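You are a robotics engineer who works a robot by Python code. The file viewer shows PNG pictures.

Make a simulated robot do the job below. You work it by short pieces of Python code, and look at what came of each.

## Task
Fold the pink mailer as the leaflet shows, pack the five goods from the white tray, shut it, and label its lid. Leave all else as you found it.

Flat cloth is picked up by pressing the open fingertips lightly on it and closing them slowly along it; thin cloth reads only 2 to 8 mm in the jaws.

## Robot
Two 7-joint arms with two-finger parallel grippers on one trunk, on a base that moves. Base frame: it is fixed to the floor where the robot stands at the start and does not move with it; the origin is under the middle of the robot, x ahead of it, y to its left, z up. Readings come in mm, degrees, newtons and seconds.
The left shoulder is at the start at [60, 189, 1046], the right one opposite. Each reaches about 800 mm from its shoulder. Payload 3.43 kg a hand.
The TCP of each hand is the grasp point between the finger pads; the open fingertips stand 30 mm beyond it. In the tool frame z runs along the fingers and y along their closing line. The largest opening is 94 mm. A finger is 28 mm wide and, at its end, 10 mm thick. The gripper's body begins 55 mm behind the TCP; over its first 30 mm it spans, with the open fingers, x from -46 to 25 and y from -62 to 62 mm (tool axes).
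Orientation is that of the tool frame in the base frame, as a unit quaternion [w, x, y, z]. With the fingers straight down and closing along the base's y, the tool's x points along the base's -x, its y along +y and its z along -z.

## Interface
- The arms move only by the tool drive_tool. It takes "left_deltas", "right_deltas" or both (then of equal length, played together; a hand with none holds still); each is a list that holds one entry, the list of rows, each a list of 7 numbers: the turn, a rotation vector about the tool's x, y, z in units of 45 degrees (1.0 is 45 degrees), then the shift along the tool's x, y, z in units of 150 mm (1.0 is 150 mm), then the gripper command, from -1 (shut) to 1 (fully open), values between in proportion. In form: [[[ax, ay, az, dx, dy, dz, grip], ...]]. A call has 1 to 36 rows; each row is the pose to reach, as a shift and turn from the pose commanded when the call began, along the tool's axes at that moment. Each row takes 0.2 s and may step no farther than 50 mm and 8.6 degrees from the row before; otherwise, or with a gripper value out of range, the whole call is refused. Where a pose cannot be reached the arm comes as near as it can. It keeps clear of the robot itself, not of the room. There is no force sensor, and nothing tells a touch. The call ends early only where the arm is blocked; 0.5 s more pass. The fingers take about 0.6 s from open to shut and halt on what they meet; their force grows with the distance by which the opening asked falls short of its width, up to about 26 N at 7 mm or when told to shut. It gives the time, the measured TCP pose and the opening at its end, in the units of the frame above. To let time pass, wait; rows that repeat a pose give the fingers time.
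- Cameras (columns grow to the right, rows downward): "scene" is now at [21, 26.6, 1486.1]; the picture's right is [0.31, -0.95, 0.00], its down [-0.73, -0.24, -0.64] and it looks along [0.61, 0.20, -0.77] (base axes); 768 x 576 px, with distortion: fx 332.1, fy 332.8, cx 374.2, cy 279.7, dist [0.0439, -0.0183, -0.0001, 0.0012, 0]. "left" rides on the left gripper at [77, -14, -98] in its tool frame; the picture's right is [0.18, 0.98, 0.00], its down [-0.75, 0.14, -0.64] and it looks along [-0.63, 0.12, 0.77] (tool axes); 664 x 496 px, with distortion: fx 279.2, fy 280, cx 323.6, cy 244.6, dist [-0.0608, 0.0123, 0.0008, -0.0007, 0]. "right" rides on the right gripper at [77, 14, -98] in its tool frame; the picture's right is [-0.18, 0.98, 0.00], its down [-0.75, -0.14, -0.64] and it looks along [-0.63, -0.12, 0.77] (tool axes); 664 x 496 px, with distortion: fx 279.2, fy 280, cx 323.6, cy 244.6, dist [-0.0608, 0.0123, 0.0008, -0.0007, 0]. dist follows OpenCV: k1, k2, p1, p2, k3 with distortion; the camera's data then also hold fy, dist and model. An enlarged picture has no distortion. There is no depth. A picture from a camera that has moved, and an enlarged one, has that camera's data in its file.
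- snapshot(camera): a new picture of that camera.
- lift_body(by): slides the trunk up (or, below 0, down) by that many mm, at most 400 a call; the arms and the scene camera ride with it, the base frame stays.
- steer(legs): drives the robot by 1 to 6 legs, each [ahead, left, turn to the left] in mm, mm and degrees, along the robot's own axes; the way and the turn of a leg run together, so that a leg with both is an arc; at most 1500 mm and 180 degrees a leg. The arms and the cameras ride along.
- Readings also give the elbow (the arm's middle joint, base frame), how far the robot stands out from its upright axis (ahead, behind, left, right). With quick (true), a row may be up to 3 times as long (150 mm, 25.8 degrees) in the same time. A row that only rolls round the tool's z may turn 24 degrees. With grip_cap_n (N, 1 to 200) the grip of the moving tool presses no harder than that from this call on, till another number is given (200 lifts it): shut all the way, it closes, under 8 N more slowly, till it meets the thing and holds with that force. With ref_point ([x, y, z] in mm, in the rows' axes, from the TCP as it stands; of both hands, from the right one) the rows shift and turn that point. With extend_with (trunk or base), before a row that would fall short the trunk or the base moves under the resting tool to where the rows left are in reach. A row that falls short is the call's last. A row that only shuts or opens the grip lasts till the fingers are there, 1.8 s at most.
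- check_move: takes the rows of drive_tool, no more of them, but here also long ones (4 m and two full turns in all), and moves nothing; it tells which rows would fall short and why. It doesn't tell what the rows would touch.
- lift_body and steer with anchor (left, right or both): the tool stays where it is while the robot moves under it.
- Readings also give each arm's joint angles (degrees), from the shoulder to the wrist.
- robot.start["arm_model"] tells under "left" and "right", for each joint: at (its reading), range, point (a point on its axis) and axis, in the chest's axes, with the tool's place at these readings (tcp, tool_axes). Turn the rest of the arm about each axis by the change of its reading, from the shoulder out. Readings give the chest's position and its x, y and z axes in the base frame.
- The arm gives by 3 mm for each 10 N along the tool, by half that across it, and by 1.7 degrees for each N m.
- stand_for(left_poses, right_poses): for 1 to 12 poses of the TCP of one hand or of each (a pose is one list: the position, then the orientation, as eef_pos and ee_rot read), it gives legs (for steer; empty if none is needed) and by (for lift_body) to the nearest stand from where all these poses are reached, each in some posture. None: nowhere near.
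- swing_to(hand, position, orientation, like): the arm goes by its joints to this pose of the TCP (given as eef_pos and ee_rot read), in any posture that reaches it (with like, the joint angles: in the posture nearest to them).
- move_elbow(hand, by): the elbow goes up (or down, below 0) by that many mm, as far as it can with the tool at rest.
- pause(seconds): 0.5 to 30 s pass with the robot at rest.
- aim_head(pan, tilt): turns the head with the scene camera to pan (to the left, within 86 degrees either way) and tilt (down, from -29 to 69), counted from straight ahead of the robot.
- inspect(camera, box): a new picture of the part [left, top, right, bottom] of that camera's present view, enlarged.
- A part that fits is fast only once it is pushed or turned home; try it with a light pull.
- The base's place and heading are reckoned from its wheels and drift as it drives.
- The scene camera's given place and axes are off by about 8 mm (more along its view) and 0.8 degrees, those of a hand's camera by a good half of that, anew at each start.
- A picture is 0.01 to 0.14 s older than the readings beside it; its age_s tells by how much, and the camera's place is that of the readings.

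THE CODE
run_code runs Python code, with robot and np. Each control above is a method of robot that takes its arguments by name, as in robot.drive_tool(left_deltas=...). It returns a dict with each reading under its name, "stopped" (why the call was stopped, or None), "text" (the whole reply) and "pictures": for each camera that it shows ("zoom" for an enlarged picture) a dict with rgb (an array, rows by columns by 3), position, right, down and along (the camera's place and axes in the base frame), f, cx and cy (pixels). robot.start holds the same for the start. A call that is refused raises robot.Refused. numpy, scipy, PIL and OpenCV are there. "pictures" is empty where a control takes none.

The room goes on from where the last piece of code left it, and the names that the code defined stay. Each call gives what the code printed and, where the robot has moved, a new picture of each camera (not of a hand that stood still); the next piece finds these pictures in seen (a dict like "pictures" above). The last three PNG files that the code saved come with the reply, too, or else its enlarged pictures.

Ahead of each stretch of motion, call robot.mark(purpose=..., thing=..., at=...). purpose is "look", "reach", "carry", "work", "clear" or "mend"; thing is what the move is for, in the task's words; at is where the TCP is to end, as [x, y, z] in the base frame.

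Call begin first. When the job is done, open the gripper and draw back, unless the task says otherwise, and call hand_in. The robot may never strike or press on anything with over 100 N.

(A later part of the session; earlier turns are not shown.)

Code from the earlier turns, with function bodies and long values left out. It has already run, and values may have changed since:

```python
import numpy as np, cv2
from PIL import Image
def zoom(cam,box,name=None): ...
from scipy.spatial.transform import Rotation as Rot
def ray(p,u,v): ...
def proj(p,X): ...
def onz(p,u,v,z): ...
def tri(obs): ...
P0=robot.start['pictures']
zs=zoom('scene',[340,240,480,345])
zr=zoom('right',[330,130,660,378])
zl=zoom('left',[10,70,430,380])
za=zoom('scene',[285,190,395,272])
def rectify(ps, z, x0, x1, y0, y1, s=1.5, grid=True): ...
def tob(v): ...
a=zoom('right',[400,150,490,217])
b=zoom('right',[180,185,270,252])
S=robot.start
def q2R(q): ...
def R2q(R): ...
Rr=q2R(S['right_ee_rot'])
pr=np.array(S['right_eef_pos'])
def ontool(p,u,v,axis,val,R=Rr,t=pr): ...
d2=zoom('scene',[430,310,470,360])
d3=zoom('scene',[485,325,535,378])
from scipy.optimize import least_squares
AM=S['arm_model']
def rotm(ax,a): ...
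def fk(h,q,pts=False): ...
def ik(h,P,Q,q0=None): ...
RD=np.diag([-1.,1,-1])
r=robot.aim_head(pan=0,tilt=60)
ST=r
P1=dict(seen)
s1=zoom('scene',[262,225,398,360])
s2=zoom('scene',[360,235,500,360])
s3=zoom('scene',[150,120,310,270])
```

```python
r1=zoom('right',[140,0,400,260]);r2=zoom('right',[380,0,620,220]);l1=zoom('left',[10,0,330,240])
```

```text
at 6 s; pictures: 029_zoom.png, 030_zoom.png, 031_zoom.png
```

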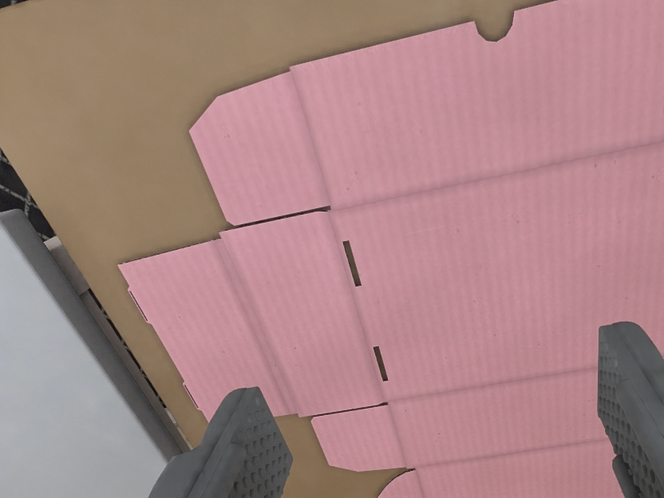

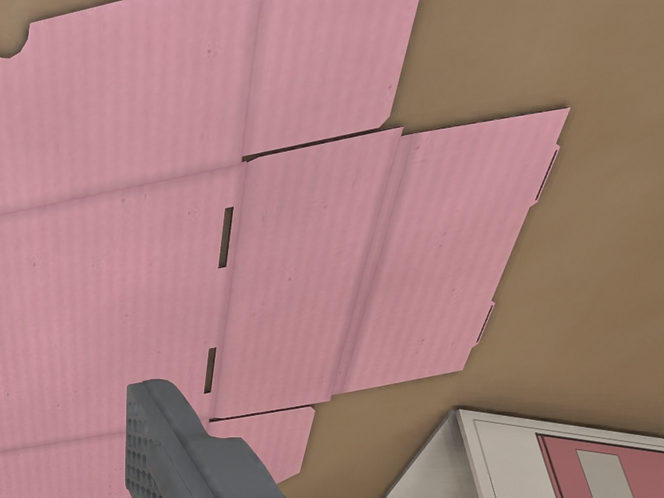

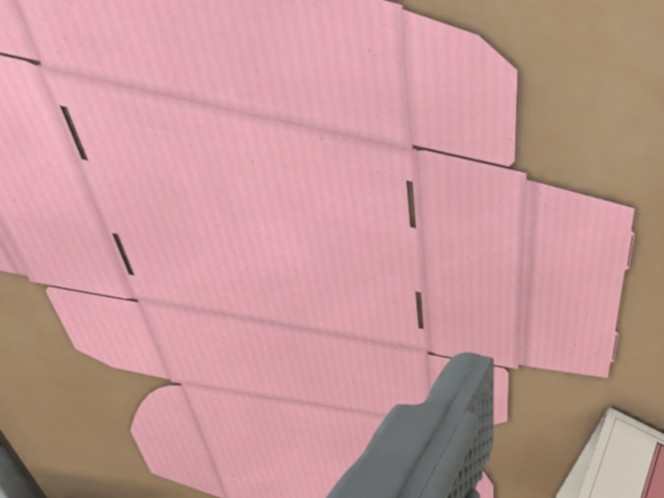

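```python
def corr(p,d):
    A=np.array([p['right'],p['down'],p['along']]).T
    U,_,Vt=np.linalg.svd(A);A=U@Vt
    q=dict(p);q['position']=np.array(p['position'])+A@d[:3]
    B=A@Rot.from_rotvec(np.radians(d[3:6])).as_matrix()
    q['right'],q['down'],q['along']=B.T
    return q
FE={'inner':(73,284),'side':(80,201),'slo':(57.6,115),'sli':(25.3,115),'etip':(139.5,192),'e1':(153,167),'fw':(158,119),'notch':(158,11.7)}
FK=list(FE)
OB=[]
def add(cam,st,p,L):
    for n,u,v in L: OB.append((cam,st,p,n,u,v))
add('scene',1,s1,[('inner B L',162,209),('inner F L',130,410),('side B L',288,199),('side F L',262,420),('slo B L',413.5,226.5),('sli B L',411.5,269.5),('sli F L',406.5,340),('slo F L',404.5,387),('etip F L',266,514),('e1 F L',307,534),('fw F L',387,542),('notch F L',574,542),('notch F R',612,542),('etip B L',308,125)])
add('scene',1,s2,[('inner B R',610,175),('inner F R',649,393),('side B R',473,165),('side F R',506,405),('slo B R',337.5,197),('sli B R',341,243),('sli F R',347,319.5),('slo F R',351,370),('etip F R',503,505),('e1 F R',459,528),('fw F R',372,538),('notch F L',130,539),('notch F R',169,539)])
add('right',1,r1,[('fw F R',289,67),('e1 F R',218,96),('etip F R',189,130),('side F R',219,233),('inner F R',118,265),('slo F R',346,241),('sli F R',358.5,286),('sli B R',376.5,347),('slo B R',385,380),('notch F R',474,21),('notch F L',515,11)])
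add('right',1,r2,[('slo F L',229.5,207.5),('sli F L',222.5,267.5),('sli B L',212.5,348),('slo B L',207.5,392.5),('side F L',403,127),('inner F L',570,107),('inner B L',462,371),('side B L',330,402),('notch F L',29,23)])
add('left',1,l1,[('slo F R',63.5,106.5),('sli F R',84.5,159),('sli B R',115.5,234),('slo B R',131,274.5),('slo F L',409.5,181),('sli F L',412.5,227),('sli B L',418.5,292),('slo B L',421,328),('fw F L',403,5),('e1 F L',479,35),('etip F L',518,69),('side F L',527,173),('inner F L',635,208),('inner B L',608,377),('side B L',518,368)])
add('scene',0,zs,[('fw F R',258,405),('notch F R',58,311),('notch F L',18,290),('etip F R',420,445),('side F R',495,360),('side B R',622,141),('slo F R',350.5,255),('sli F R',379.5,211),('sli B R',425,146),('slo B R',452,106)])
add('scene',0,za,[('side B L',347,200),('inner B L',194,151),('etip B L',435,135),('slo B L',478,291),('sli B L',438.5,334),('sli F L',372,405),('slo F L',328.5,453)])
add('right',0,zr,[('notch F R',563,172),('notch F L',603,173),('fw F R',374,166),('inner F R',63,266),('slo F L',634.5,297),('sli F L',601,325)])
add('left',0,zl,[('notch F R',429,237),('notch F L',452,245),('etip F R',222,182),('inner F R',113,206),('side F R',212,231),('etip F L',601,312),('inner F L',634,369),('inner B R',130,310)])
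Rl1=q2R(ST['left_ee_rot']);pl1=np.array(ST['left_eef_pos']);Rr1=q2R(ST['right_ee_rot']);pr1=np.array(ST['right_eef_pos'])
Rl0=q2R(S['left_ee_rot']);pl0=np.array(S['left_eef_pos'])
TIP=[('right',b,Rr,pr,(1,-1),345,110),('right',b,Rr,pr,(-1,-1),483,394),('right',a,Rr,pr,(1,1),95,133),('right',a,Rr,pr,(-1,1),88,480),
('left',l1,Rl1,pl1,(1,-1),493,358),('left',l1,Rl1,pl1,(-1,-1),493,445),('left',s3,Rl1,pl1,None,0,0),
('scene',s2,Rr1,pr1,(1,1),156,196),('scene',s2,Rr1,pr1,(1,-1),385,193),('scene',s3,Rl1,pl1,(1,1),178,535),('scene',s3,Rl1,pl1,(-1,1),195,486),
('scene',d2,Rr,pr,(1,1),329,521),('scene',d3,Rr,pr,(1,-1),262,491)]
TIP=[t for t in TIP if t[4]]
def unpack(x):
    return {'scene':x[0:6],'left':x[6:12],'right':x[12:18]},[x[18:21],x[21:24]],x[24],dict(zip(FK,x[25:25+2*len(FK)].reshape(-1,2))),x[-2:]
def resid(x,verb=False):
    C,B,z,F,tp=unpack(x);out=[]
    for cam,st,p,n,u,v in OB:
        k,fb,lr=n.split();X=F[k][0]*(1 if fb=='B' else -1);Y=F[k][1]*(1 if lr=='L' else -1)
        bx,by,th=B[st];c,s=np.cos(np.radians(th)),np.sin(np.radians(th))
        Pw=np.array([bx+c*X-s*Y,by+s*X+c*Y,z]);oo,d=ray(corr(p,C[cam]),u,v);e=np.cross(Pw-oo,d);out+=list(e/0.7)
        if verb and np.linalg.norm(e)>1.3:print(cam,st,n,np.linalg.norm(e).round(1))
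    for cam,p,R,t,(sx,sy),u,v in TIP:
        Pw=t+R@np.array([sx*tp[0],sy*47,tp[1]]);oo,d=ray(corr(p,C[cam]),u,v);e=np.cross(Pw-oo,d);out+=list(e/(0.8 if cam=='scene' else 0.4))
        if verb:print('tip',cam,np.linalg.norm(e).round(1))
    out+=list(C['scene'][:3]/6)+list(C['scene'][3:]/0.6)
    for h in('left','right'): out+=list(C[h][:3]/3)+list(C[h][3:]/0.35)
    out+=[(tp[0]-13.5)/0.7,(tp[1]-29.5)/0.7]
    return np.array(out)
x0=np.r_[np.zeros(18),654,222,-12.4,654,222,-12.4,795,np.array([FE[k] for k in FK]).ravel(),13.5,29.5]
sol=least_squares(resid,x0,loss='soft_l1');resid(sol.x,True)
CAL,BB,ZT,FD,tp=unpack(sol.x)
np.set_printoptions(precision=2)
print(CAL,BB,ZT,FD,tp,sep='\n')
print(np.sqrt(np.diag(np.linalg.inv(sol.jac.T@sol.jac)))[:25])
```

```text
right 0 sli F L 2.0
left 0 inner B R 1.4
tip right 0.2
tip right 0.6
tip right 0.1
tip right 1.0
tip left 0.2
tip left 0.0
tip scene 0.3
tip scene 1.1
tip scene 0.3
tip scene 0.6
tip scene 0.8
tip scene 1.0
{'scene': array([-1.93, -0.38,  0.27, -0.43, -0.22,  0.54]), 'left': array([-3.24, -0.93, -3.94,  0.11, -0.06, -0.44]), 'right': array([ 0.62, -1.84,  0.53,  0.01,  0.19,  0.28])}
[array([637.86, 223.11, -12.93]), array([638.42, 223.23, -12.94])]
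801.8033634234957
{'inner': array([ 70.73, 279.75]), 'side': array([ 77.7 , 198.57]), 'slo': array([ 56.15, 114.45]), 'sli': array([ 24.9 , 114.38]), 'etip': array([135.87, 190.02]), 'e1': array([148.23, 165.21]), 'fw': array([153.26, 118.49]), 'notch': array([153.54,  11.05])}
[13.53 29.35]
[1.46 1.16 1.   0.09 0.11 0.07 0.43 0.59 0.9  0.09 0.09 0.07 0.39 0.6  0.78 0.12 0.11 0.07 1.09 0.54 0.1  0.61 0.54 0.08 1.24]
at 6 s; pictures: none, as the robot has not moved
```

```python
from scipy.spatial.transform import Slerp
from scipy.spatial import cKDTree
def Rz(a):return rotm([0,0,1],a)
def Ry(a):return rotm([0,1,0],a)
def Rx(a):return rotm([1,0,0],a)
BOX={'o':np.array([638.4,223.2,800.]),'yaw':-12.94}
def b2w(P): return BOX['o']+np.array(P,float)@Rz(BOX['yaw']).T
def w2b(P): return (np.array(P,float)-BOX['o'])@Rz(BOX['yaw'])
def pic(cam,p=None): return corr(seen[cam] if p is None else p,CAL[cam])
def cz(cam,box): return corr(robot.inspect(camera=cam,box=[int(v) for v in box])['pictures']['zoom'],CAL[cam])
def meas(h,r=None):
    r=r or ST; return np.array(r[h+'_eef_pos'],float),q2R(r[h+'_ee_rot'])
CMD={h:[*meas(h),94.] for h in('left','right')}
def ori(yaw=0,fwd=0,side=0):
    # box frame. yaw about own axis first (0: camera toward robot, +90: camera to the right); fwd: tips point +X; side: tips point +Y
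    return Rx(side)@Ry(-fwd)@Rz(yaw)@RD
def pose(tip,R,g,off=(0,0,30)):
    # tool point off is put at tip (box frame) -> world TCP pose
    return [b2w(np.array(tip,float)-R@np.array(off,float)),Rz(BOX['yaw'])@R,float(g)]
def seg(A,B,mm=40,deg=8,n=None):
    rv=Rot.from_matrix(A[1].T@B[1]).as_rotvec()
    if n is None: n=max(1,int(np.ceil(max(np.linalg.norm(B[0]-A[0])/mm,np.degrees(np.linalg.norm(rv))/deg)-1e-6)))
    return [[A[0]+(B[0]-A[0])*t,A[1]@Rot.from_rotvec(rv*t).as_matrix(),A[2]+(B[2]-A[2])*t] for t in np.arange(1,n+1)/n]
def path(A,*W,mm=40,deg=8):
    out=[]
    for w in W:
        if isinstance(w,tuple): out+=seg(A,w[0],w[1],w[2] if len(w)>2 else deg);A=w[0]
        else: out+=seg(A,w,mm,deg);A=w
    return out
def flow(A,*W,mm=42,deg=8,n=None):
    # smooth path through via poses (corners rounded)
    from scipy.interpolate import PchipInterpolator as PC
    K=[A]+list(W);t=[0]
    for u,v in zip(K,K[1:]): t.append(t[-1]+max(np.linalg.norm(v[0]-u[0])/mm,np.degrees(Rot.from_matrix(u[1].T@v[1]).magnitude())/deg,0.05))
    f=PC(t,[k[0] for k in K]);sl=Slerp(t,Rot.from_matrix([k[1] for k in K]))
    N=n or int(np.ceil(t[-1]))
    while True:
        ts=np.linspace(0,t[-1],N+1)[1:];ts[-1]=t[-1]
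        out=[[f(s),sl(s).as_matrix(),float(np.interp(s,t,[k[2] for k in K]))] for s in ts]
        if max(np.linalg.norm(v[0]-u[0]) for u,v in zip([A]+out,out))<49: return out
        N+=1
def rows(h,L,A=None):
    P,R,_=A or CMD[h]
    return [[*(np.degrees(Rot.from_matrix(R.T@r).as_rotvec())/45).tolist(),*((R.T@(p-P))/150).tolist(),float(np.clip(g/47-1,-1,1))] for p,r,g in L]
def pad(L,R):
    n=max(len(L or []),len(R or []))
    f=lambda X: X+[X[-1]]*(n-len(X)) if X else None
    return f(L),f(R),n
def rep(hs=('left','right')):
    for h in hs:
        P,R=meas(h);Rb=Rz(BOX['yaw']).T@R
        print(h,'tip',w2b(P+R@[0,0,30]).round(1),'err',(w2b(P)-w2b(CMD[h][0])).round(1),'rot err',np.degrees(Rz(BOX['yaw']).T@Rot.from_matrix(R@CMD[h][1].T).as_rotvec()).round(1),'w',ST[h+'_gripper_width'],'q',np.array(ST[h+'_joint angles']).round(0))
def go(L=None,R=None,**kw):
    global ST
    L,R,n=pad(L,R)
    for i in range(0,n,36):
        a={}
        if L:a['left_deltas']=[rows('left',L[i:i+36])]
        if R:a['right_deltas']=[rows('right',R[i:i+36])]
        ST=robot.drive_tool(**a,**kw)
        if L:CMD['left']=list(L[i:i+36][-1])
        if R:CMD['right']=list(R[i:i+36][-1])
        extra=[l for l in ST['text'].split('\n') if not l.startswith(('time_s','left_','right_','trunk travel','robot x','stands out','chest','head pan'))]
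        if extra: print('TEXT',extra)
        if ST['stopped']:
            print('STOPPED',ST['stopped']);rep();raise RuntimeError('stopped')
    return ST
def chk(L=None,R=None):
    L,R,n=pad(L,R);a={}
    idx=np.unique(np.linspace(0,n-1,min(n,36)).round().astype(int))
    if L:a['left_deltas']=[rows('left',[L[i] for i in idx])]
    if R:a['right_deltas']=[rows('right',[R[i] for i in idx])]
    print(n,'rows:',robot.check_move(**a)['text'])
def mark(p,t,W): robot.mark(purpose=p,thing=t,at=[round(float(v),1) for v in W[0]])
def boxpts(x,y,z,s=6):
    g=[np.linspace(a,b,max(2,int(abs(b-a)/s)+2)) for a,b in(x,y,z)]
    G=np.stack(np.meshgrid(*g,indexing='ij'),-1);m=np.ones(G.shape[:3],bool);m[1:-1,1:-1,1:-1]=False
    return G[m]
def cyl(r,z0,z1):
    a=np.linspace(0,2*np.pi,36,endpoint=False)
    return np.array([[r*np.cos(t),r*np.sin(t),z] for t in a for z in np.linspace(z0,z1,int(abs(z1-z0)/8)+2)])
_body=np.vstack([boxpts((-46,25),(-50,50),(-105,-55)),boxpts((-20,20),(-62,62),(-72,-55)),cyl(40,-160,-105),cyl(42,-240,-160)])
def handpts(h,g,part=None):
    sy=14 if h=='right' else -14
    F=np.vstack([boxpts((-14,14),(s*g/2,s*(g/2+10)),(0,30),4) for s in(1,-1)]+[boxpts((-14,14),(s*g/2,s*(g/2+15)),(-55,0),5) for s in(1,-1)])
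    C=np.vstack([boxpts((68,104),(sy-20,sy+20),(-124,-88)),boxpts((35,80),(sy/2-8,sy/2+8),(-130,-112))])
    return {'f':F,'b':np.vstack([_body,C]),None:np.vstack([F,_body,C])}[part]
def hw(h,W,part=None): return handpts(h,W[2],part)@W[1].T+W[0]
def gap(L,R):
    L,R,n=pad(L or [CMD['left']],R or [CMD['right']])
    return np.array([cKDTree(hw('left',l)).query(hw('right',r))[0].min() for l,r in zip(L,R)]).round(0)
def overlay(p,PP,name,col=(0,255,0)):
    im=p['rgb'].copy()
    for u,v in proj(p,PP):
        if 0<=u<im.shape[1] and 0<=v<im.shape[0]: im[int(v),int(u)]=col
    Image.fromarray(im).save(name)
overlay(cz('scene',[350,150,480,290]),hw('right',CMD['right']),'o1.png')
overlay(cz('scene',[80,90,260,270]),hw('left',CMD['left']),'o2.png')
```

```text
at 6 s; pictures: o1.png, o2.png
```

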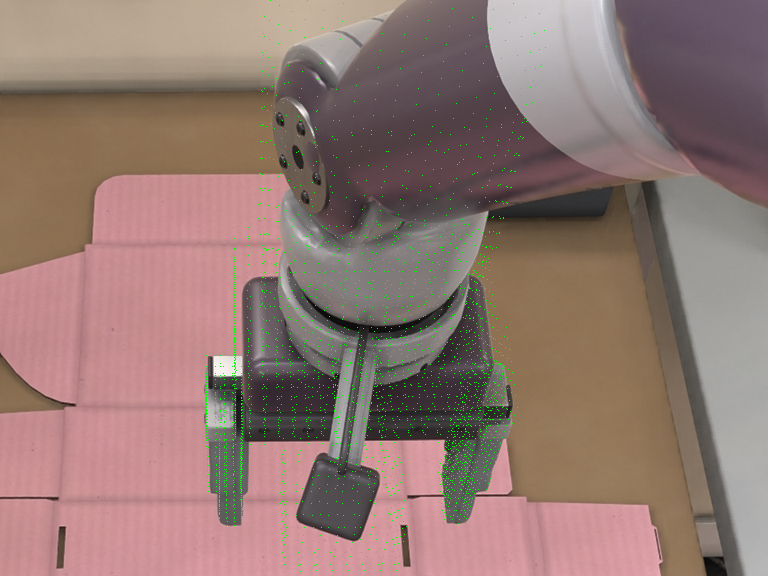

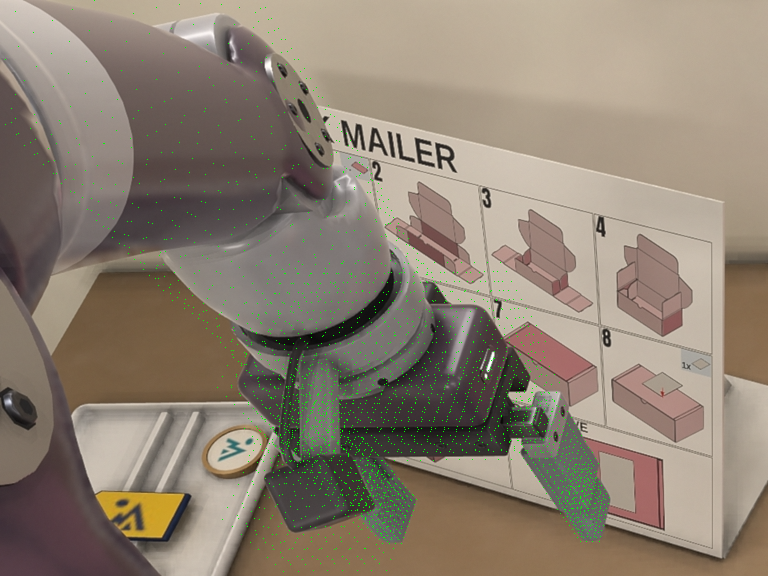

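```python
XF=-77.6;HW=75.8
RLh=ori(-90,0,-30)
Lhold=lambda z:pose([15,20,z],RLh,60,(14,0,30))
def Rscoop(x,z,g=50,fwd=3,y=-35,side=0): return pose([x,y,z],ori(90,fwd,side),g,(0,g/2,30))
La=flow(CMD['left'],pose([10,120,150],ori(-70,0,-20),70,(14,0,30)),Lhold(25))
Ra=flow(CMD['right'],Rscoop(-160,90,60),Rscoop(-162,15))
arc=[Rscoop(XF-(HW-3)*np.cos(t),(HW-1)*np.sin(t),g=50-25*t/1.4) for t in np.radians(np.arange(0,81,8))]+[Rscoop(-75,62,25),Rscoop(-58,55,25)]
print(gap(La,Ra));print(gap([Lhold(0)],arc))
chk(La+[Lhold(0)]*len(arc),pad(La,Ra)[1]+arc)
```

```text
[201. 184. 167. 151. 140. 133. 130. 123. 105.  85.  69.  60.  52.  50.]
[40. 41. 42. 43. 41. 38. 35. 32. 29. 28. 29. 22. 18.]
27 rows: every row is in reach
at 6 s; pictures: scene
```

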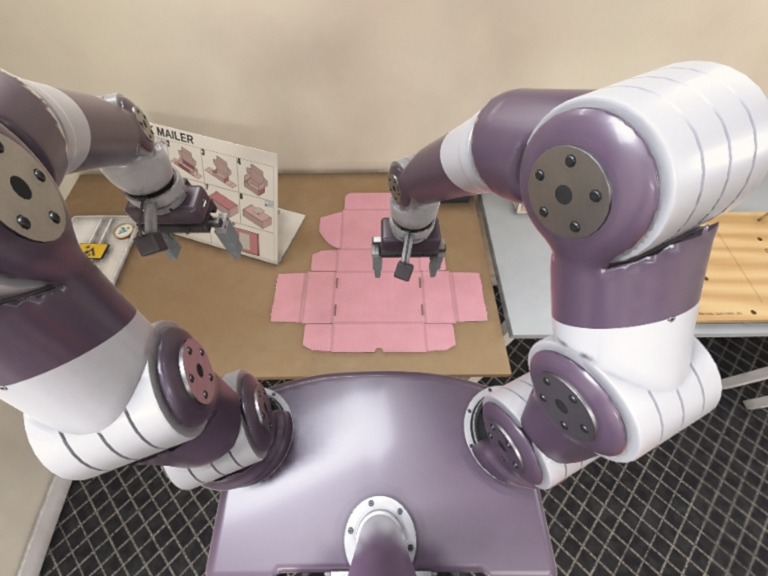

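```python
mark('reach','front wall of the pink mailer',Ra[-1])
go(La,Ra);rep()
print(ST['text'])
```

```text
TEXT ["left joints allow a turn about the tool's z of: [50.0, -330.0]", "right joints allow a turn about the tool's z of: [220.0, -280.0]"]
left tip [17.3 11.9 32.4] err [2.2 4.  0.4] rot err [ 0.2 -0.3 -0.1] w 60.2 q [ -10.   42.   38.   83.   72.   31. -148.]
right tip [-135.8  -35.5   17. ] err [ 1.3 -0.6  0.7] rot err [ 0.1 -0.  -0.2] w 50.2 q [-36.  11.  72.  92. -31.   4. -22.]
time_s: 9.7
left_eef_pos: [661.2, 245.5, 858.4]
left_ee_rot: [0.162, 0.757, 0.601, -0.2]
left_gripper_width: 60.2
left_joint angles: [-9.9, 41.8, 38.4, 83.4, 71.5, 31.0, -147.7]
left_elbow: [581.0, 386.4, 1287.7]
right_eef_pos: [496.6, 219.3, 847.0]
right_ee_rot: [0.017, -0.621, 0.783, -0.02]
right_gripper_width: 50.2
right_joint angles: [-36.0, 10.7, 71.6, 92.1, -31.2, 3.5, -22.5]
right_elbow: [428.5, 198.6, 1317.0]
left joints allow a turn about the tool's z of: [50.0, -330.0]
right joints allow a turn about the tool's z of: [220.0, -280.0]
trunk travel left (down, up): [-747.0, 243.0]
robot x, y, heading: [235.3, 320.0, -12.4]
stands out: [486.0, 250.0, 265.0, 280.0]
chest position: [234.3, 320.1, 1174.6]
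chest axes: [[0.9754, -0.2204, -0.0015], [0.2204, 0.9754, -0.0002], [0.0015, -0.0001, 1.0]]
head pan, tilt: [0.1, 60.0]
at 10 s; pictures: scene, right, left
```

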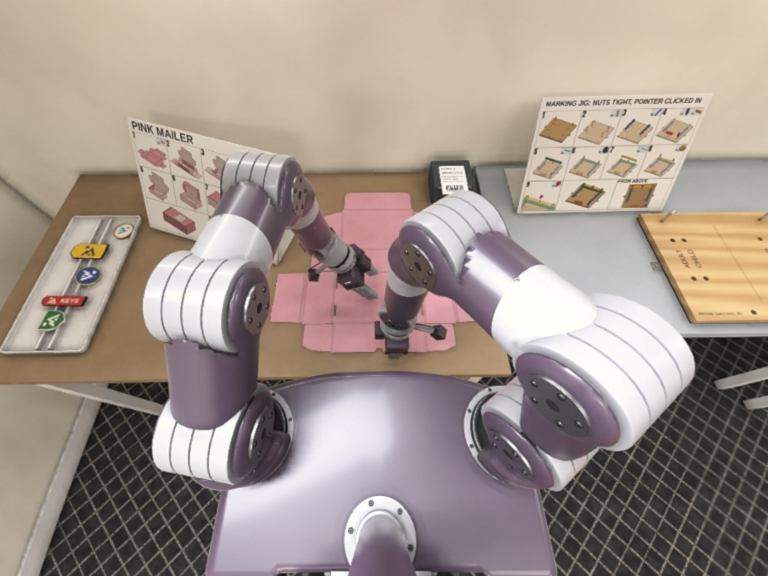

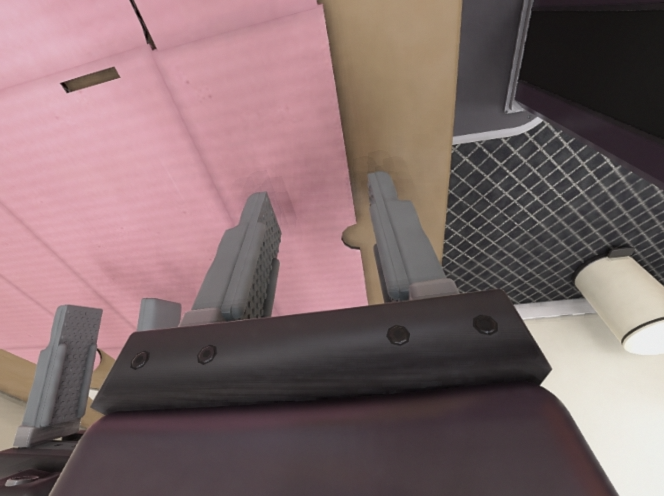

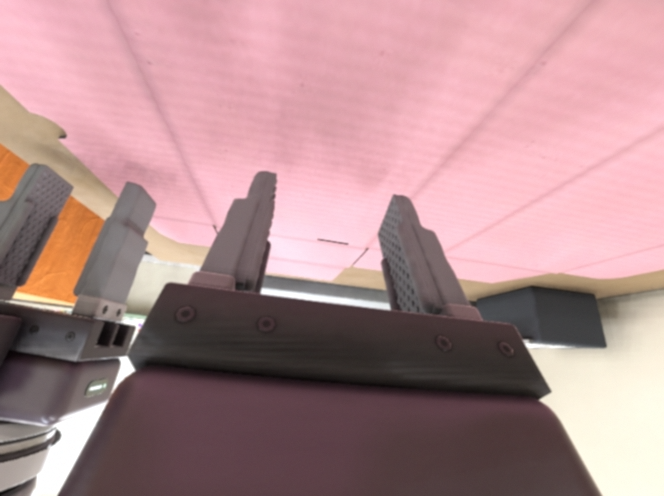

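```python
P2={k:pic(k) for k in seen}
tr1=cz('scene',[0,205,150,365]);dp1=cz('scene',[415,145,495,205]);lf1=cz('scene',[120,110,240,250])
rr=cz('right',[40,0,400,270])
for n,uv in {'fwR':(520,8)}.items(): pass
def line(a,b,s=1.0):
    a,b=np.array(a,float),np.array(b,float);return a+np.linspace(0,1,int(np.linalg.norm(b-a)/s)+2)[:,None]*(b-a)
M=np.vstack([line([-153.4,-118.5,1.8],[-153.4,118.5,1.8],4),line([-77.6,-118.5,1.8],[-77.6,118.5,1.8],4),line([-56.15,-114.4,1.8],[-24.9,-114.4,1.8],31),line([-153.4,-11,1.8],[-153.4,11,1.8],22)])
im=rr['rgb'].copy()
for u,v in proj(rr,b2w(M)): cv2.circle(im,(int(round(u)),int(round(v))),1,(0,160,0),-1)
Image.fromarray(im).save('o1.png');Image.fromarray(tr1['rgb']).save('tray.png');Image.fromarray(dp1['rgb']).save('disp.png')
```

```text
at 10 s; pictures: o1.png, tray.png, disp.png
```

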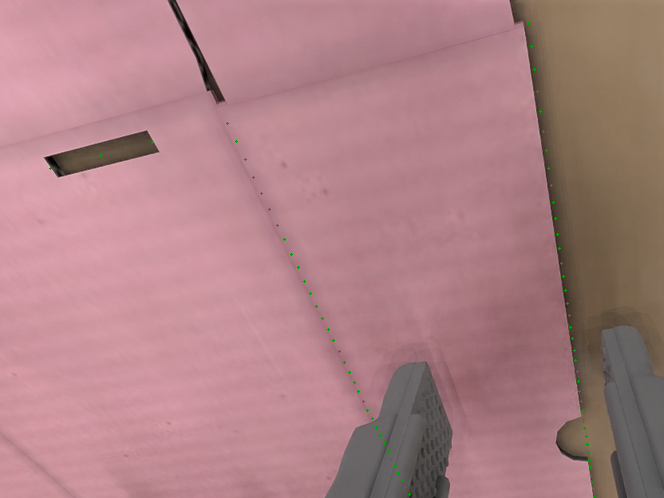

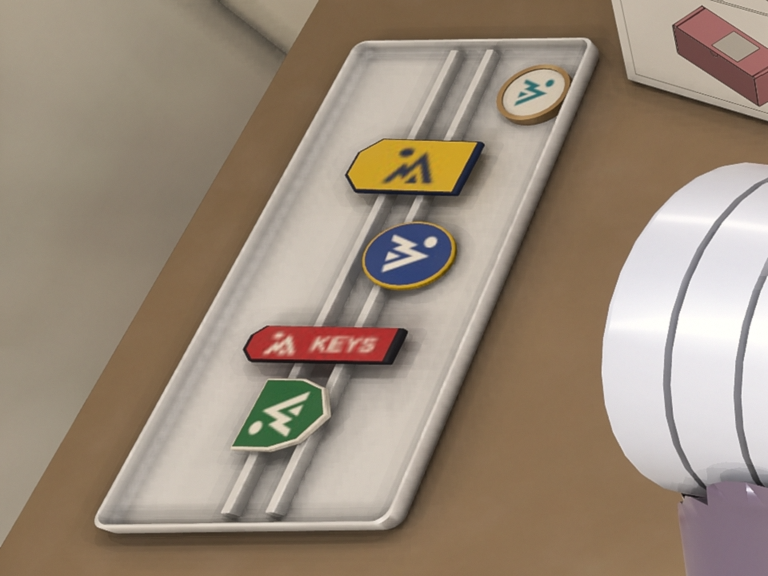

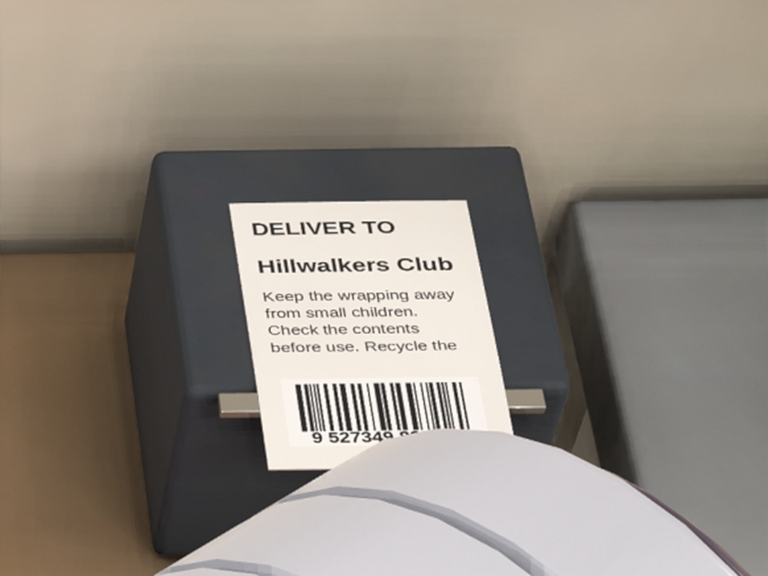

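```python
def sync(*hs):
    for h in hs or('left','right'): CMD[h]=[*meas(h),CMD[h][2]]
_go=go
def go(L=None,R=None,**kw):
    global ST
    L,R,n=pad(L,R)
    for i in range(0,n,36):
        a={}
        if L:a['left_deltas']=[rows('left',L[i:i+36])]
        if R:a['right_deltas']=[rows('right',R[i:i+36])]
        ST=robot.drive_tool(**a,**kw)
        if L:CMD['left']=list(L[i:i+36][-1])
        if R:CMD['right']=list(R[i:i+36][-1])
        extra=[l for l in ST['text'].split('\n') if not l.startswith(('time_s','left_','right_','trunk travel','robot x','stands out','chest','head pan','left joints allow','right joints allow'))]
        if extra: print('TEXT',extra)
        if ST['stopped']:
            print('STOPPED',ST['stopped']);rep();raise RuntimeError('stopped')
    return ST
def pt(h,off):
    P,R=meas(h);return w2b(P+R@np.array(off,float))
sync()
mark('reach','front wall of the pink mailer',Rscoop(-159,-1))
go(path(CMD['left'],(Lhold(6),12),(Lhold(-1.5),4)),path(CMD['right'],(Rscoop(-159,4),7),(Rscoop(-159,-1.2),3)));rep()
print(pt('left',(14,0,30)),pt('right',(0,25,30)))
```

```text
left tip [12.8  4.6 10. ] err [-2.3 -3.1  4.4] rot err [-0.4 -0.1  0.2] w 59.9 q [ -11.   45.   41.   80.   76.   31. -151.]
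right tip [-135.6  -35.5    1.3] err [-1.5 -0.5  1.2] rot err [ 0.1 -0.   0.4] w 49.6 q [-36.  13.  74.  87. -32.   3. -22.]
[12.77 16.67  2.94] [-160.52  -35.61    0.03]
at 11 s; pictures: scene, right, left
```

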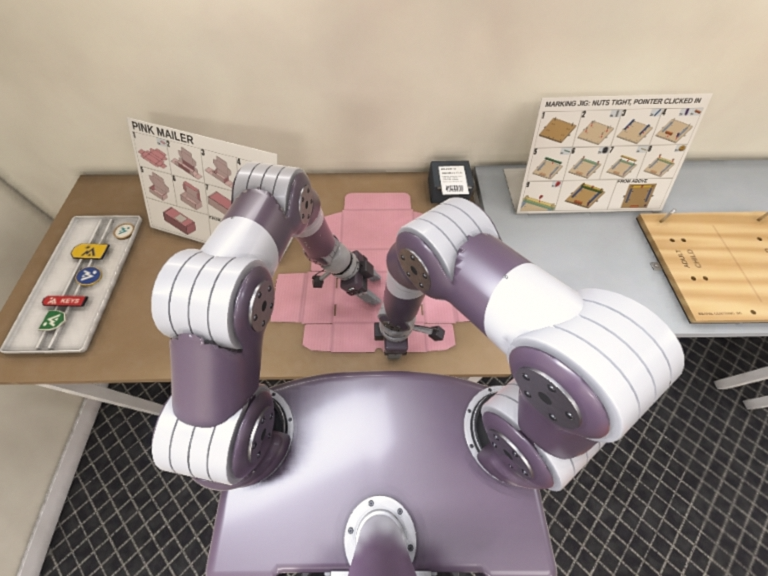

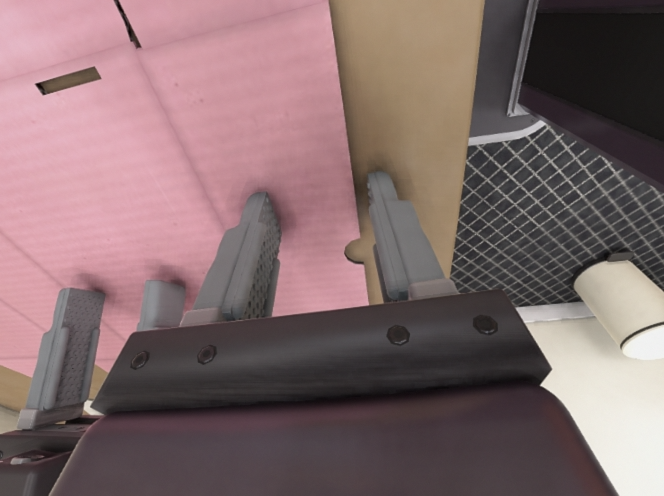

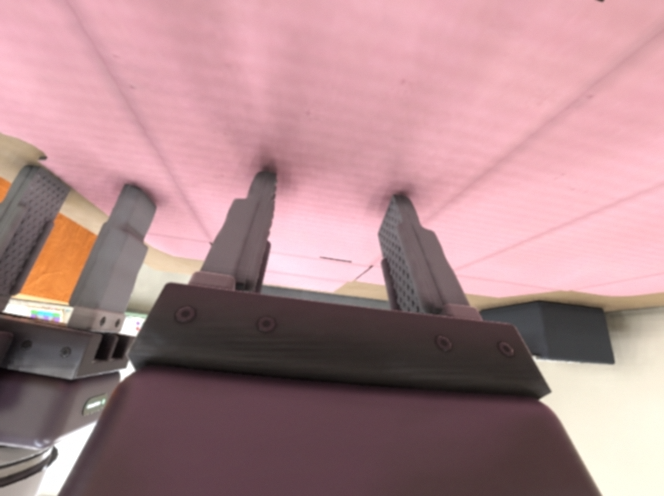

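```python
r=robot.snapshot(camera='right');print(r.keys());print(r['text'])
print(seen['right']['position'],r['pictures']['right']['position'],ST['pictures']['right']['position'] if 'right' in ST['pictures'] else None)
print(seen['left']['position'],ST['pictures']['left']['position'] if 'left' in ST['pictures'] else None)
q=cz('right',[320,140,430,222]);q2=cz('left',[0,130,170,257])
```

```text
dict_keys(['stopped', 'text', 'taken', 'pictures'])
taken
[463.1 148.2 928.1] [463.1 148.2 928.1] None
[666.1 355.2 882.4] None
at 11 s; pictures: 045_zoom.png, 046_zoom.png
```

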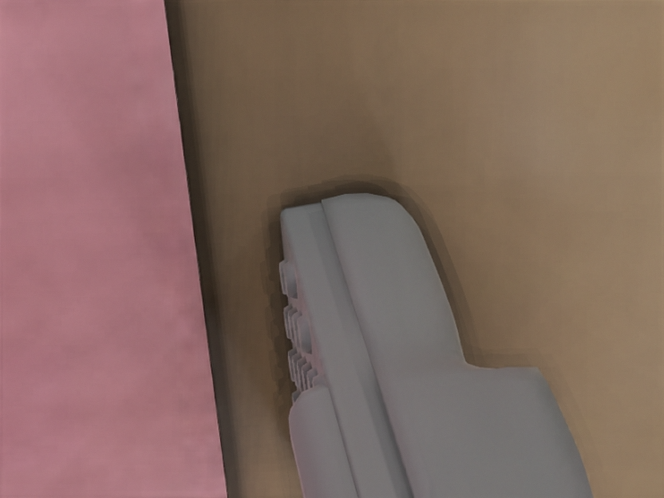

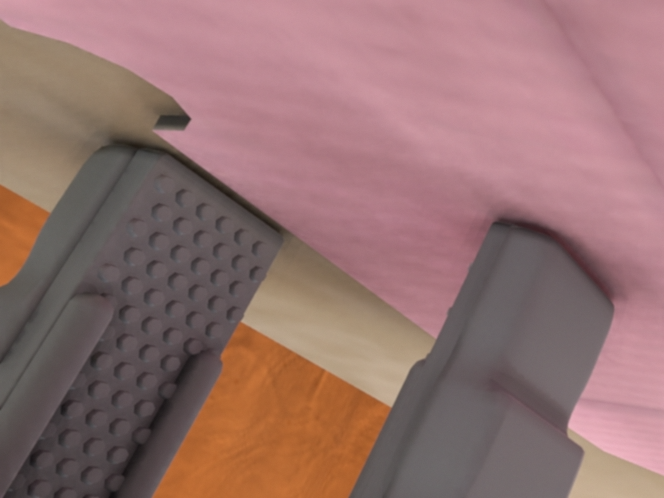

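```python
MNT={}
for h in('left','right'):
    p=P0[h];A=np.array([p['right'],p['down'],p['along']]).T;P,R=meas(h,S)
    MNT[h]=(R.T@(p['position']-P),R.T@A);print(h,MNT[h][0],MNT[h][1].T.round(4).tolist())
    p=P1[h];A=np.array([p['right'],p['down'],p['along']]).T;P,R=(pl1,Rl1) if h=='left' else (pr1,Rr1)
    print(h,R.T@(p['position']-P),(R.T@A).T.round(4).tolist())
def frompic(h,p):
    A=np.array([p['right'],p['down'],p['along']]).T;R=A@MNT[h][1].T;U,_,Vt=np.linalg.svd(R);R=U@Vt
    return p['position']-R@MNT[h][0],R
for h in('left','right'):
    P,R=frompic(h,seen[h]);print(h,w2b(P)-w2b(meas(h)[0]),w2b(P)-w2b(CMD[h][0]))
```

```text
left [ 77.3  -14.2  -98.95] [[0.184, 0.9829, 0.0008], [-0.7525, 0.1413, -0.6432], [-0.6323, 0.1177, 0.7657]]
left [ 76.33 -14.27 -97.75] [[0.1847, 0.9828, 0.0004], [-0.7529, 0.1418, -0.6426], [-0.6317, 0.1184, 0.7662]]
right [ 75.2  14.2 -96.4] [[-0.1837, 0.983, 0.0], [-0.7541, -0.1409, -0.6414], [-0.6305, -0.1179, 0.7672]]
right [ 75.87  12.19 -97.19] [[-0.1849, 0.9827, -0.0012], [-0.7529, -0.1425, -0.6425], [-0.6316, -0.1179, 0.7662]]
left [-0.32 -1.47  0.1 ] [-2.62 -4.6   4.52]
right [ 2.08 -1.23  1.56] [ 0.55 -1.74  2.79]
at 11 s; pictures: none, as the robot has not moved
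```

```python
def shiftcmd(h,d,rv=(0,0,0)):
    B=Rz(BOX['yaw']);CMD[h][0]=CMD[h][0]+B@np.array(d,float);CMD[h][1]=Rot.from_rotvec(np.radians(B@np.array(rv,float))).as_matrix()@CMD[h][1]
shiftcmd('left',(-2.2,-4,-.4),(-.15,.2,.1));shiftcmd('right',(-.6,-.4,-.35))
def farc(t,intf=3.5): 
    t=np.radians(t);return Rscoop(XF-(HW-intf)*np.cos(t),(HW-intf)*np.sin(t)-0.8,g=50)
mark('work','front wall of the pink mailer',farc(32))
Rp=path(CMD['right'],(farc(0),3.5))+[farc(t) for t in(2,5,10,17,24,32)]
go(None,Rp);rep()
```

```text
left tip [12.8  4.7  9.9] err [-0.1  1.   4.7] rot err [-0.2 -0.3  0.2] w 59.9 q [ -11.   45.   41.   80.   76.   31. -151.]
right tip [-115.2  -34.6   39.2] err [-1.3  0.4  0.4] rot err [ 0.1 -0.   0.4] w 49.9 q [-33.  18.  55. 102. -29.   3. -28.]
at 13 s; pictures: scene, right
```

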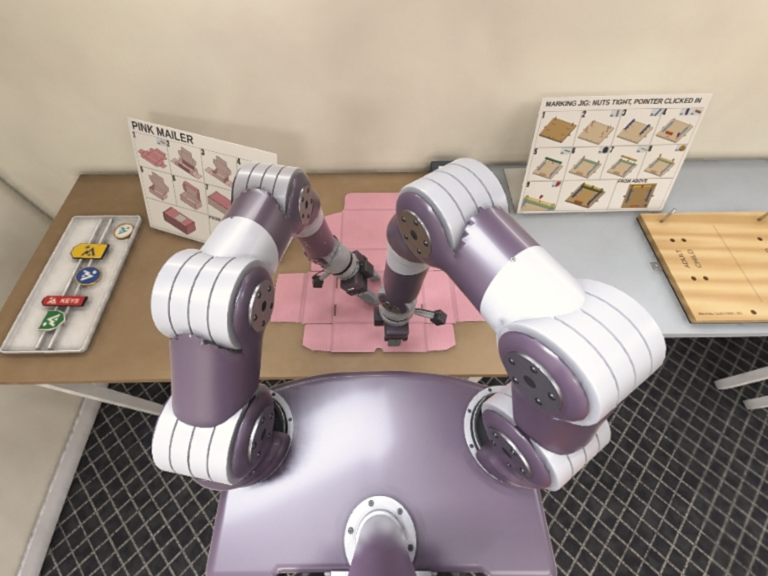

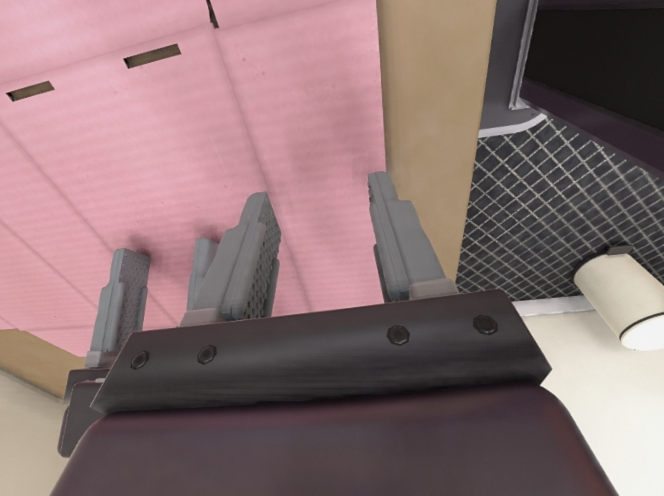

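```python
def dots(p,M,name,col=(0,160,0),r=1):
    im=p['rgb'].copy();Mw=b2w(M);ok=(Mw-p['position'])@p['along']>5
    for u,v in proj(p,Mw[ok]):
        if abs(u)<5000 and abs(v)<5000: cv2.circle(im,(int(round(u)),int(round(v))),r,col,-1)
    Image.fromarray(im).save(name)
dots(cz('right',[90,0,450,270]),M,'o1.png')
dots(cz('left',[0,60,280,270]),M,'o2.png')
dots(cz('scene',[295,290,465,365]),M,'o3.png')
```

```text
at 13 s; pictures: o1.png, o2.png, o3.png
```

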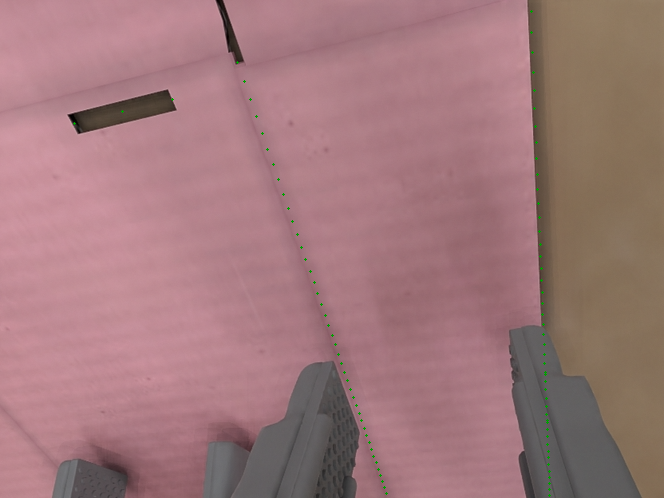

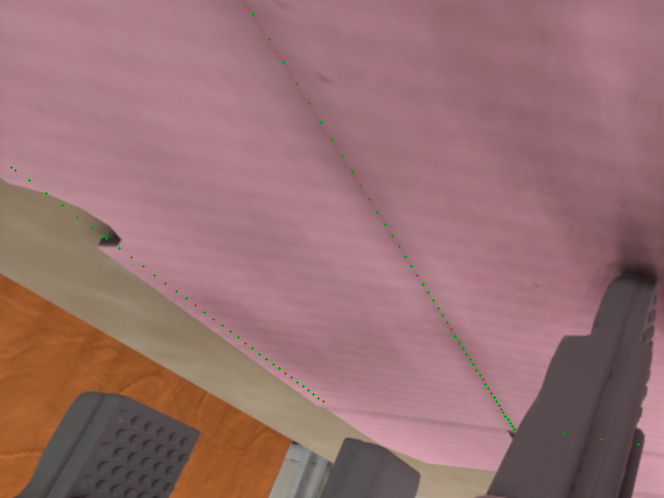

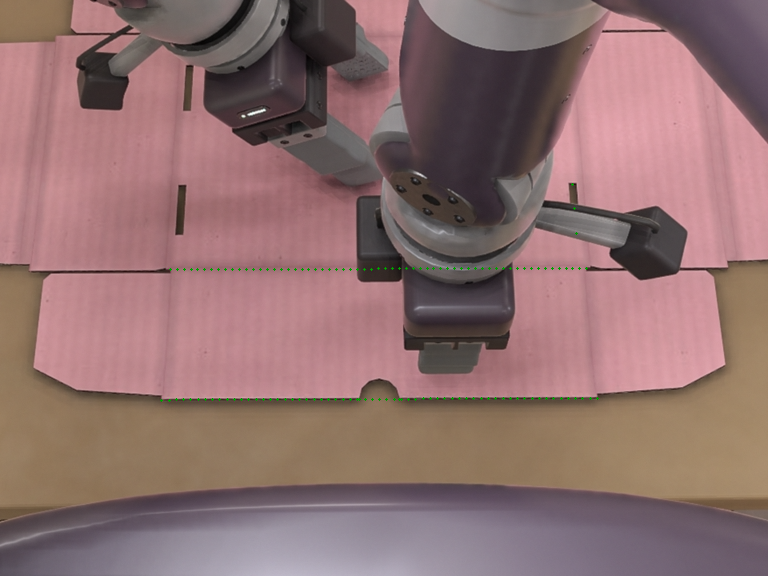

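```python
q3=cz('left',[0,130,170,257])
Image.fromarray(np.hstack([q2['rgb'],q3['rgb']])).save('o1.png')
def onb(p,u,v,axis,val):
    oo,d=ray(p,u,v);oo=w2b(oo);d=d@Rz(BOX['yaw']);return oo+d*(val-oo[axis])/d[axis]
print(onb(q2,152,130,1,-11))
```

```text
[-153.24  -11.      3.58]
at 13 s; pictures: o1.png
```

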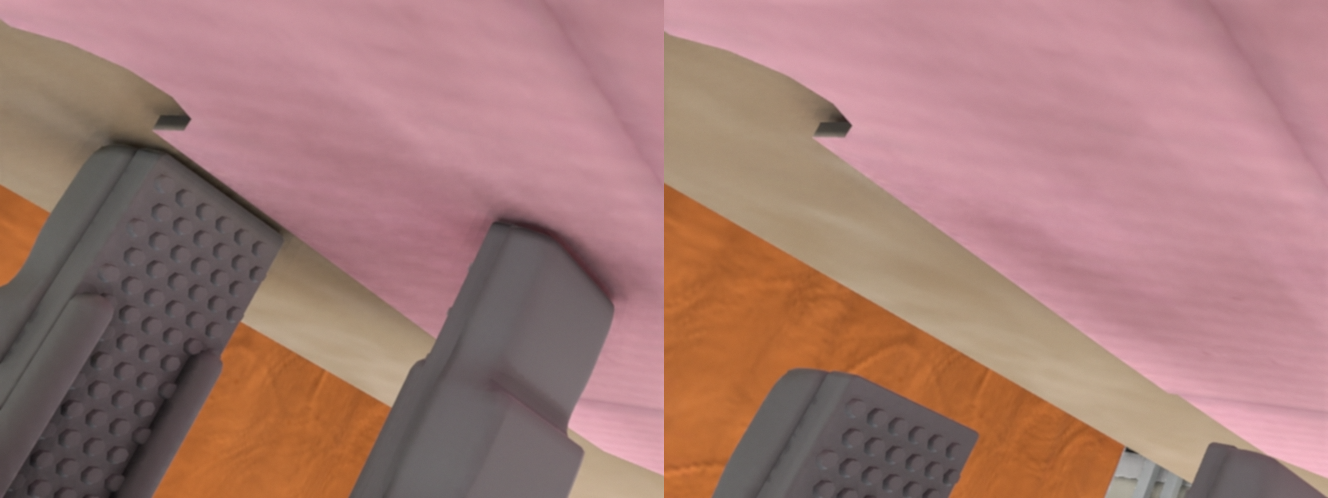

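```python
mark('mend','front wall of the pink mailer',farc(5,6))
Rp=flow(CMD['right'],Rscoop(-157,18),Rscoop(-159,4),mm=15)+path(Rscoop(-159,4),(Rscoop(-158,-1.2),3),(Rscoop(-147.5,-1.0),3))
go(None,Rp);rep(['right']);print(pt('right',(0,25,30)))
qa=cz('left',[0,130,110,212]);qb=cz('right',[320,140,430,222])
go(None,[Rscoop(-147.4,z) for z in(0.5,2,4,6)]);rep(['right']);print(pt('right',(0,25,30)))
qc=cz('left',[0,130,110,212]);qd=cz('right',[320,140,430,222])
Image.fromarray(np.vstack([np.hstack([qa['rgb'],qb['rgb']]),np.hstack([qc['rgb'],qd['rgb']])])).save('o1.png')
```

```text
right tip [-126.9  -34.     2.3] err [-4.2  1.   2. ] rot err [-0.   0.2  0. ] w 50.9 q [-34.  17.  69.  89. -32.   3. -24.]
[-151.86  -34.02    1.13]
right tip [-124.3  -33.2    7.4] err [-1.9  1.8  0.1] rot err [ 0.  -0.1  0.4] w 49.9 q [-34.  16.  68.  90. -32.   3. -24.]
[-149.3   -33.42    6.09]
at 16 s; pictures: scene, right, o1.png
```

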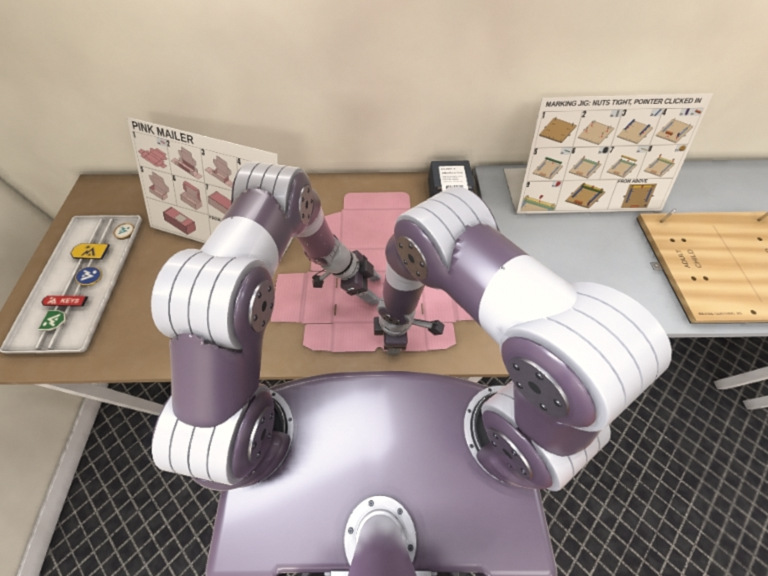

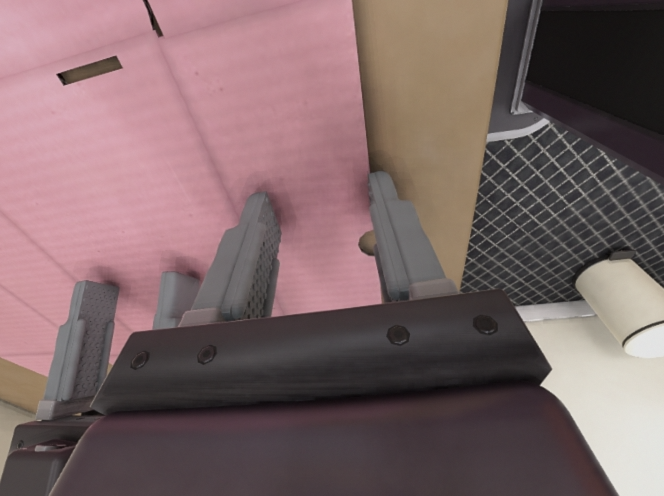

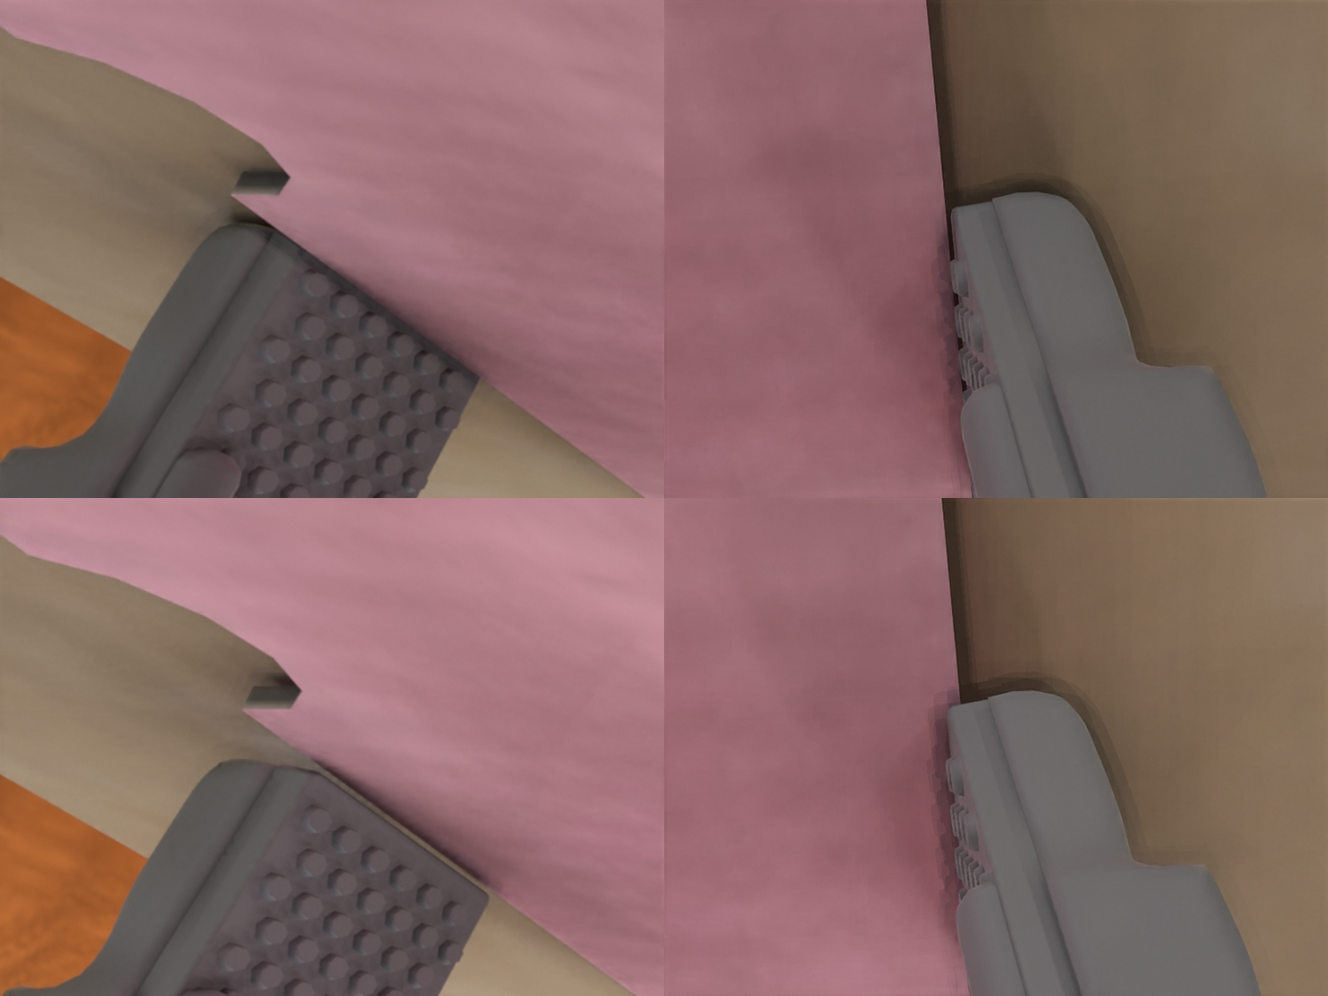

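```python
for n,p,uv,uv2 in [('q2',q2,(152,130),(190,120)),('q3',q3,(150,136),(187,126)),('qa',qa,(232,196),(290,178)),('qc',qc,(243,212),(301,193))]:
    print(n,onb(p,*uv,1,-11.05),onb(p,*uv2,1,-9),onb(p,*uv,2,3.5))
print(onb(qa,243,175,1,-11.05))
e1=cz('scene',[340,330,420,365]);e2=cz('left',[0,110,110,192])
```

```text
q2 [-153.29  -11.05    3.56] [-147.26   -9.      1.9 ] [-153.4   -11.15    3.5 ]
q3 [-153.23  -11.05    4.8 ] [-147.33   -9.      3.17] [-155.67  -13.54    3.5 ]
qa [-153.16  -11.05    3.25] [-147.2    -9.      1.24] [-152.69  -10.57    3.5 ]
qc [-149.22  -11.05    5.24] [-143.4    -9.      3.14] [-152.46  -14.41    3.5 ]
[-153.24  -11.05    0.68]
at 16 s; pictures: 060_zoom.png, 061_zoom.png
```

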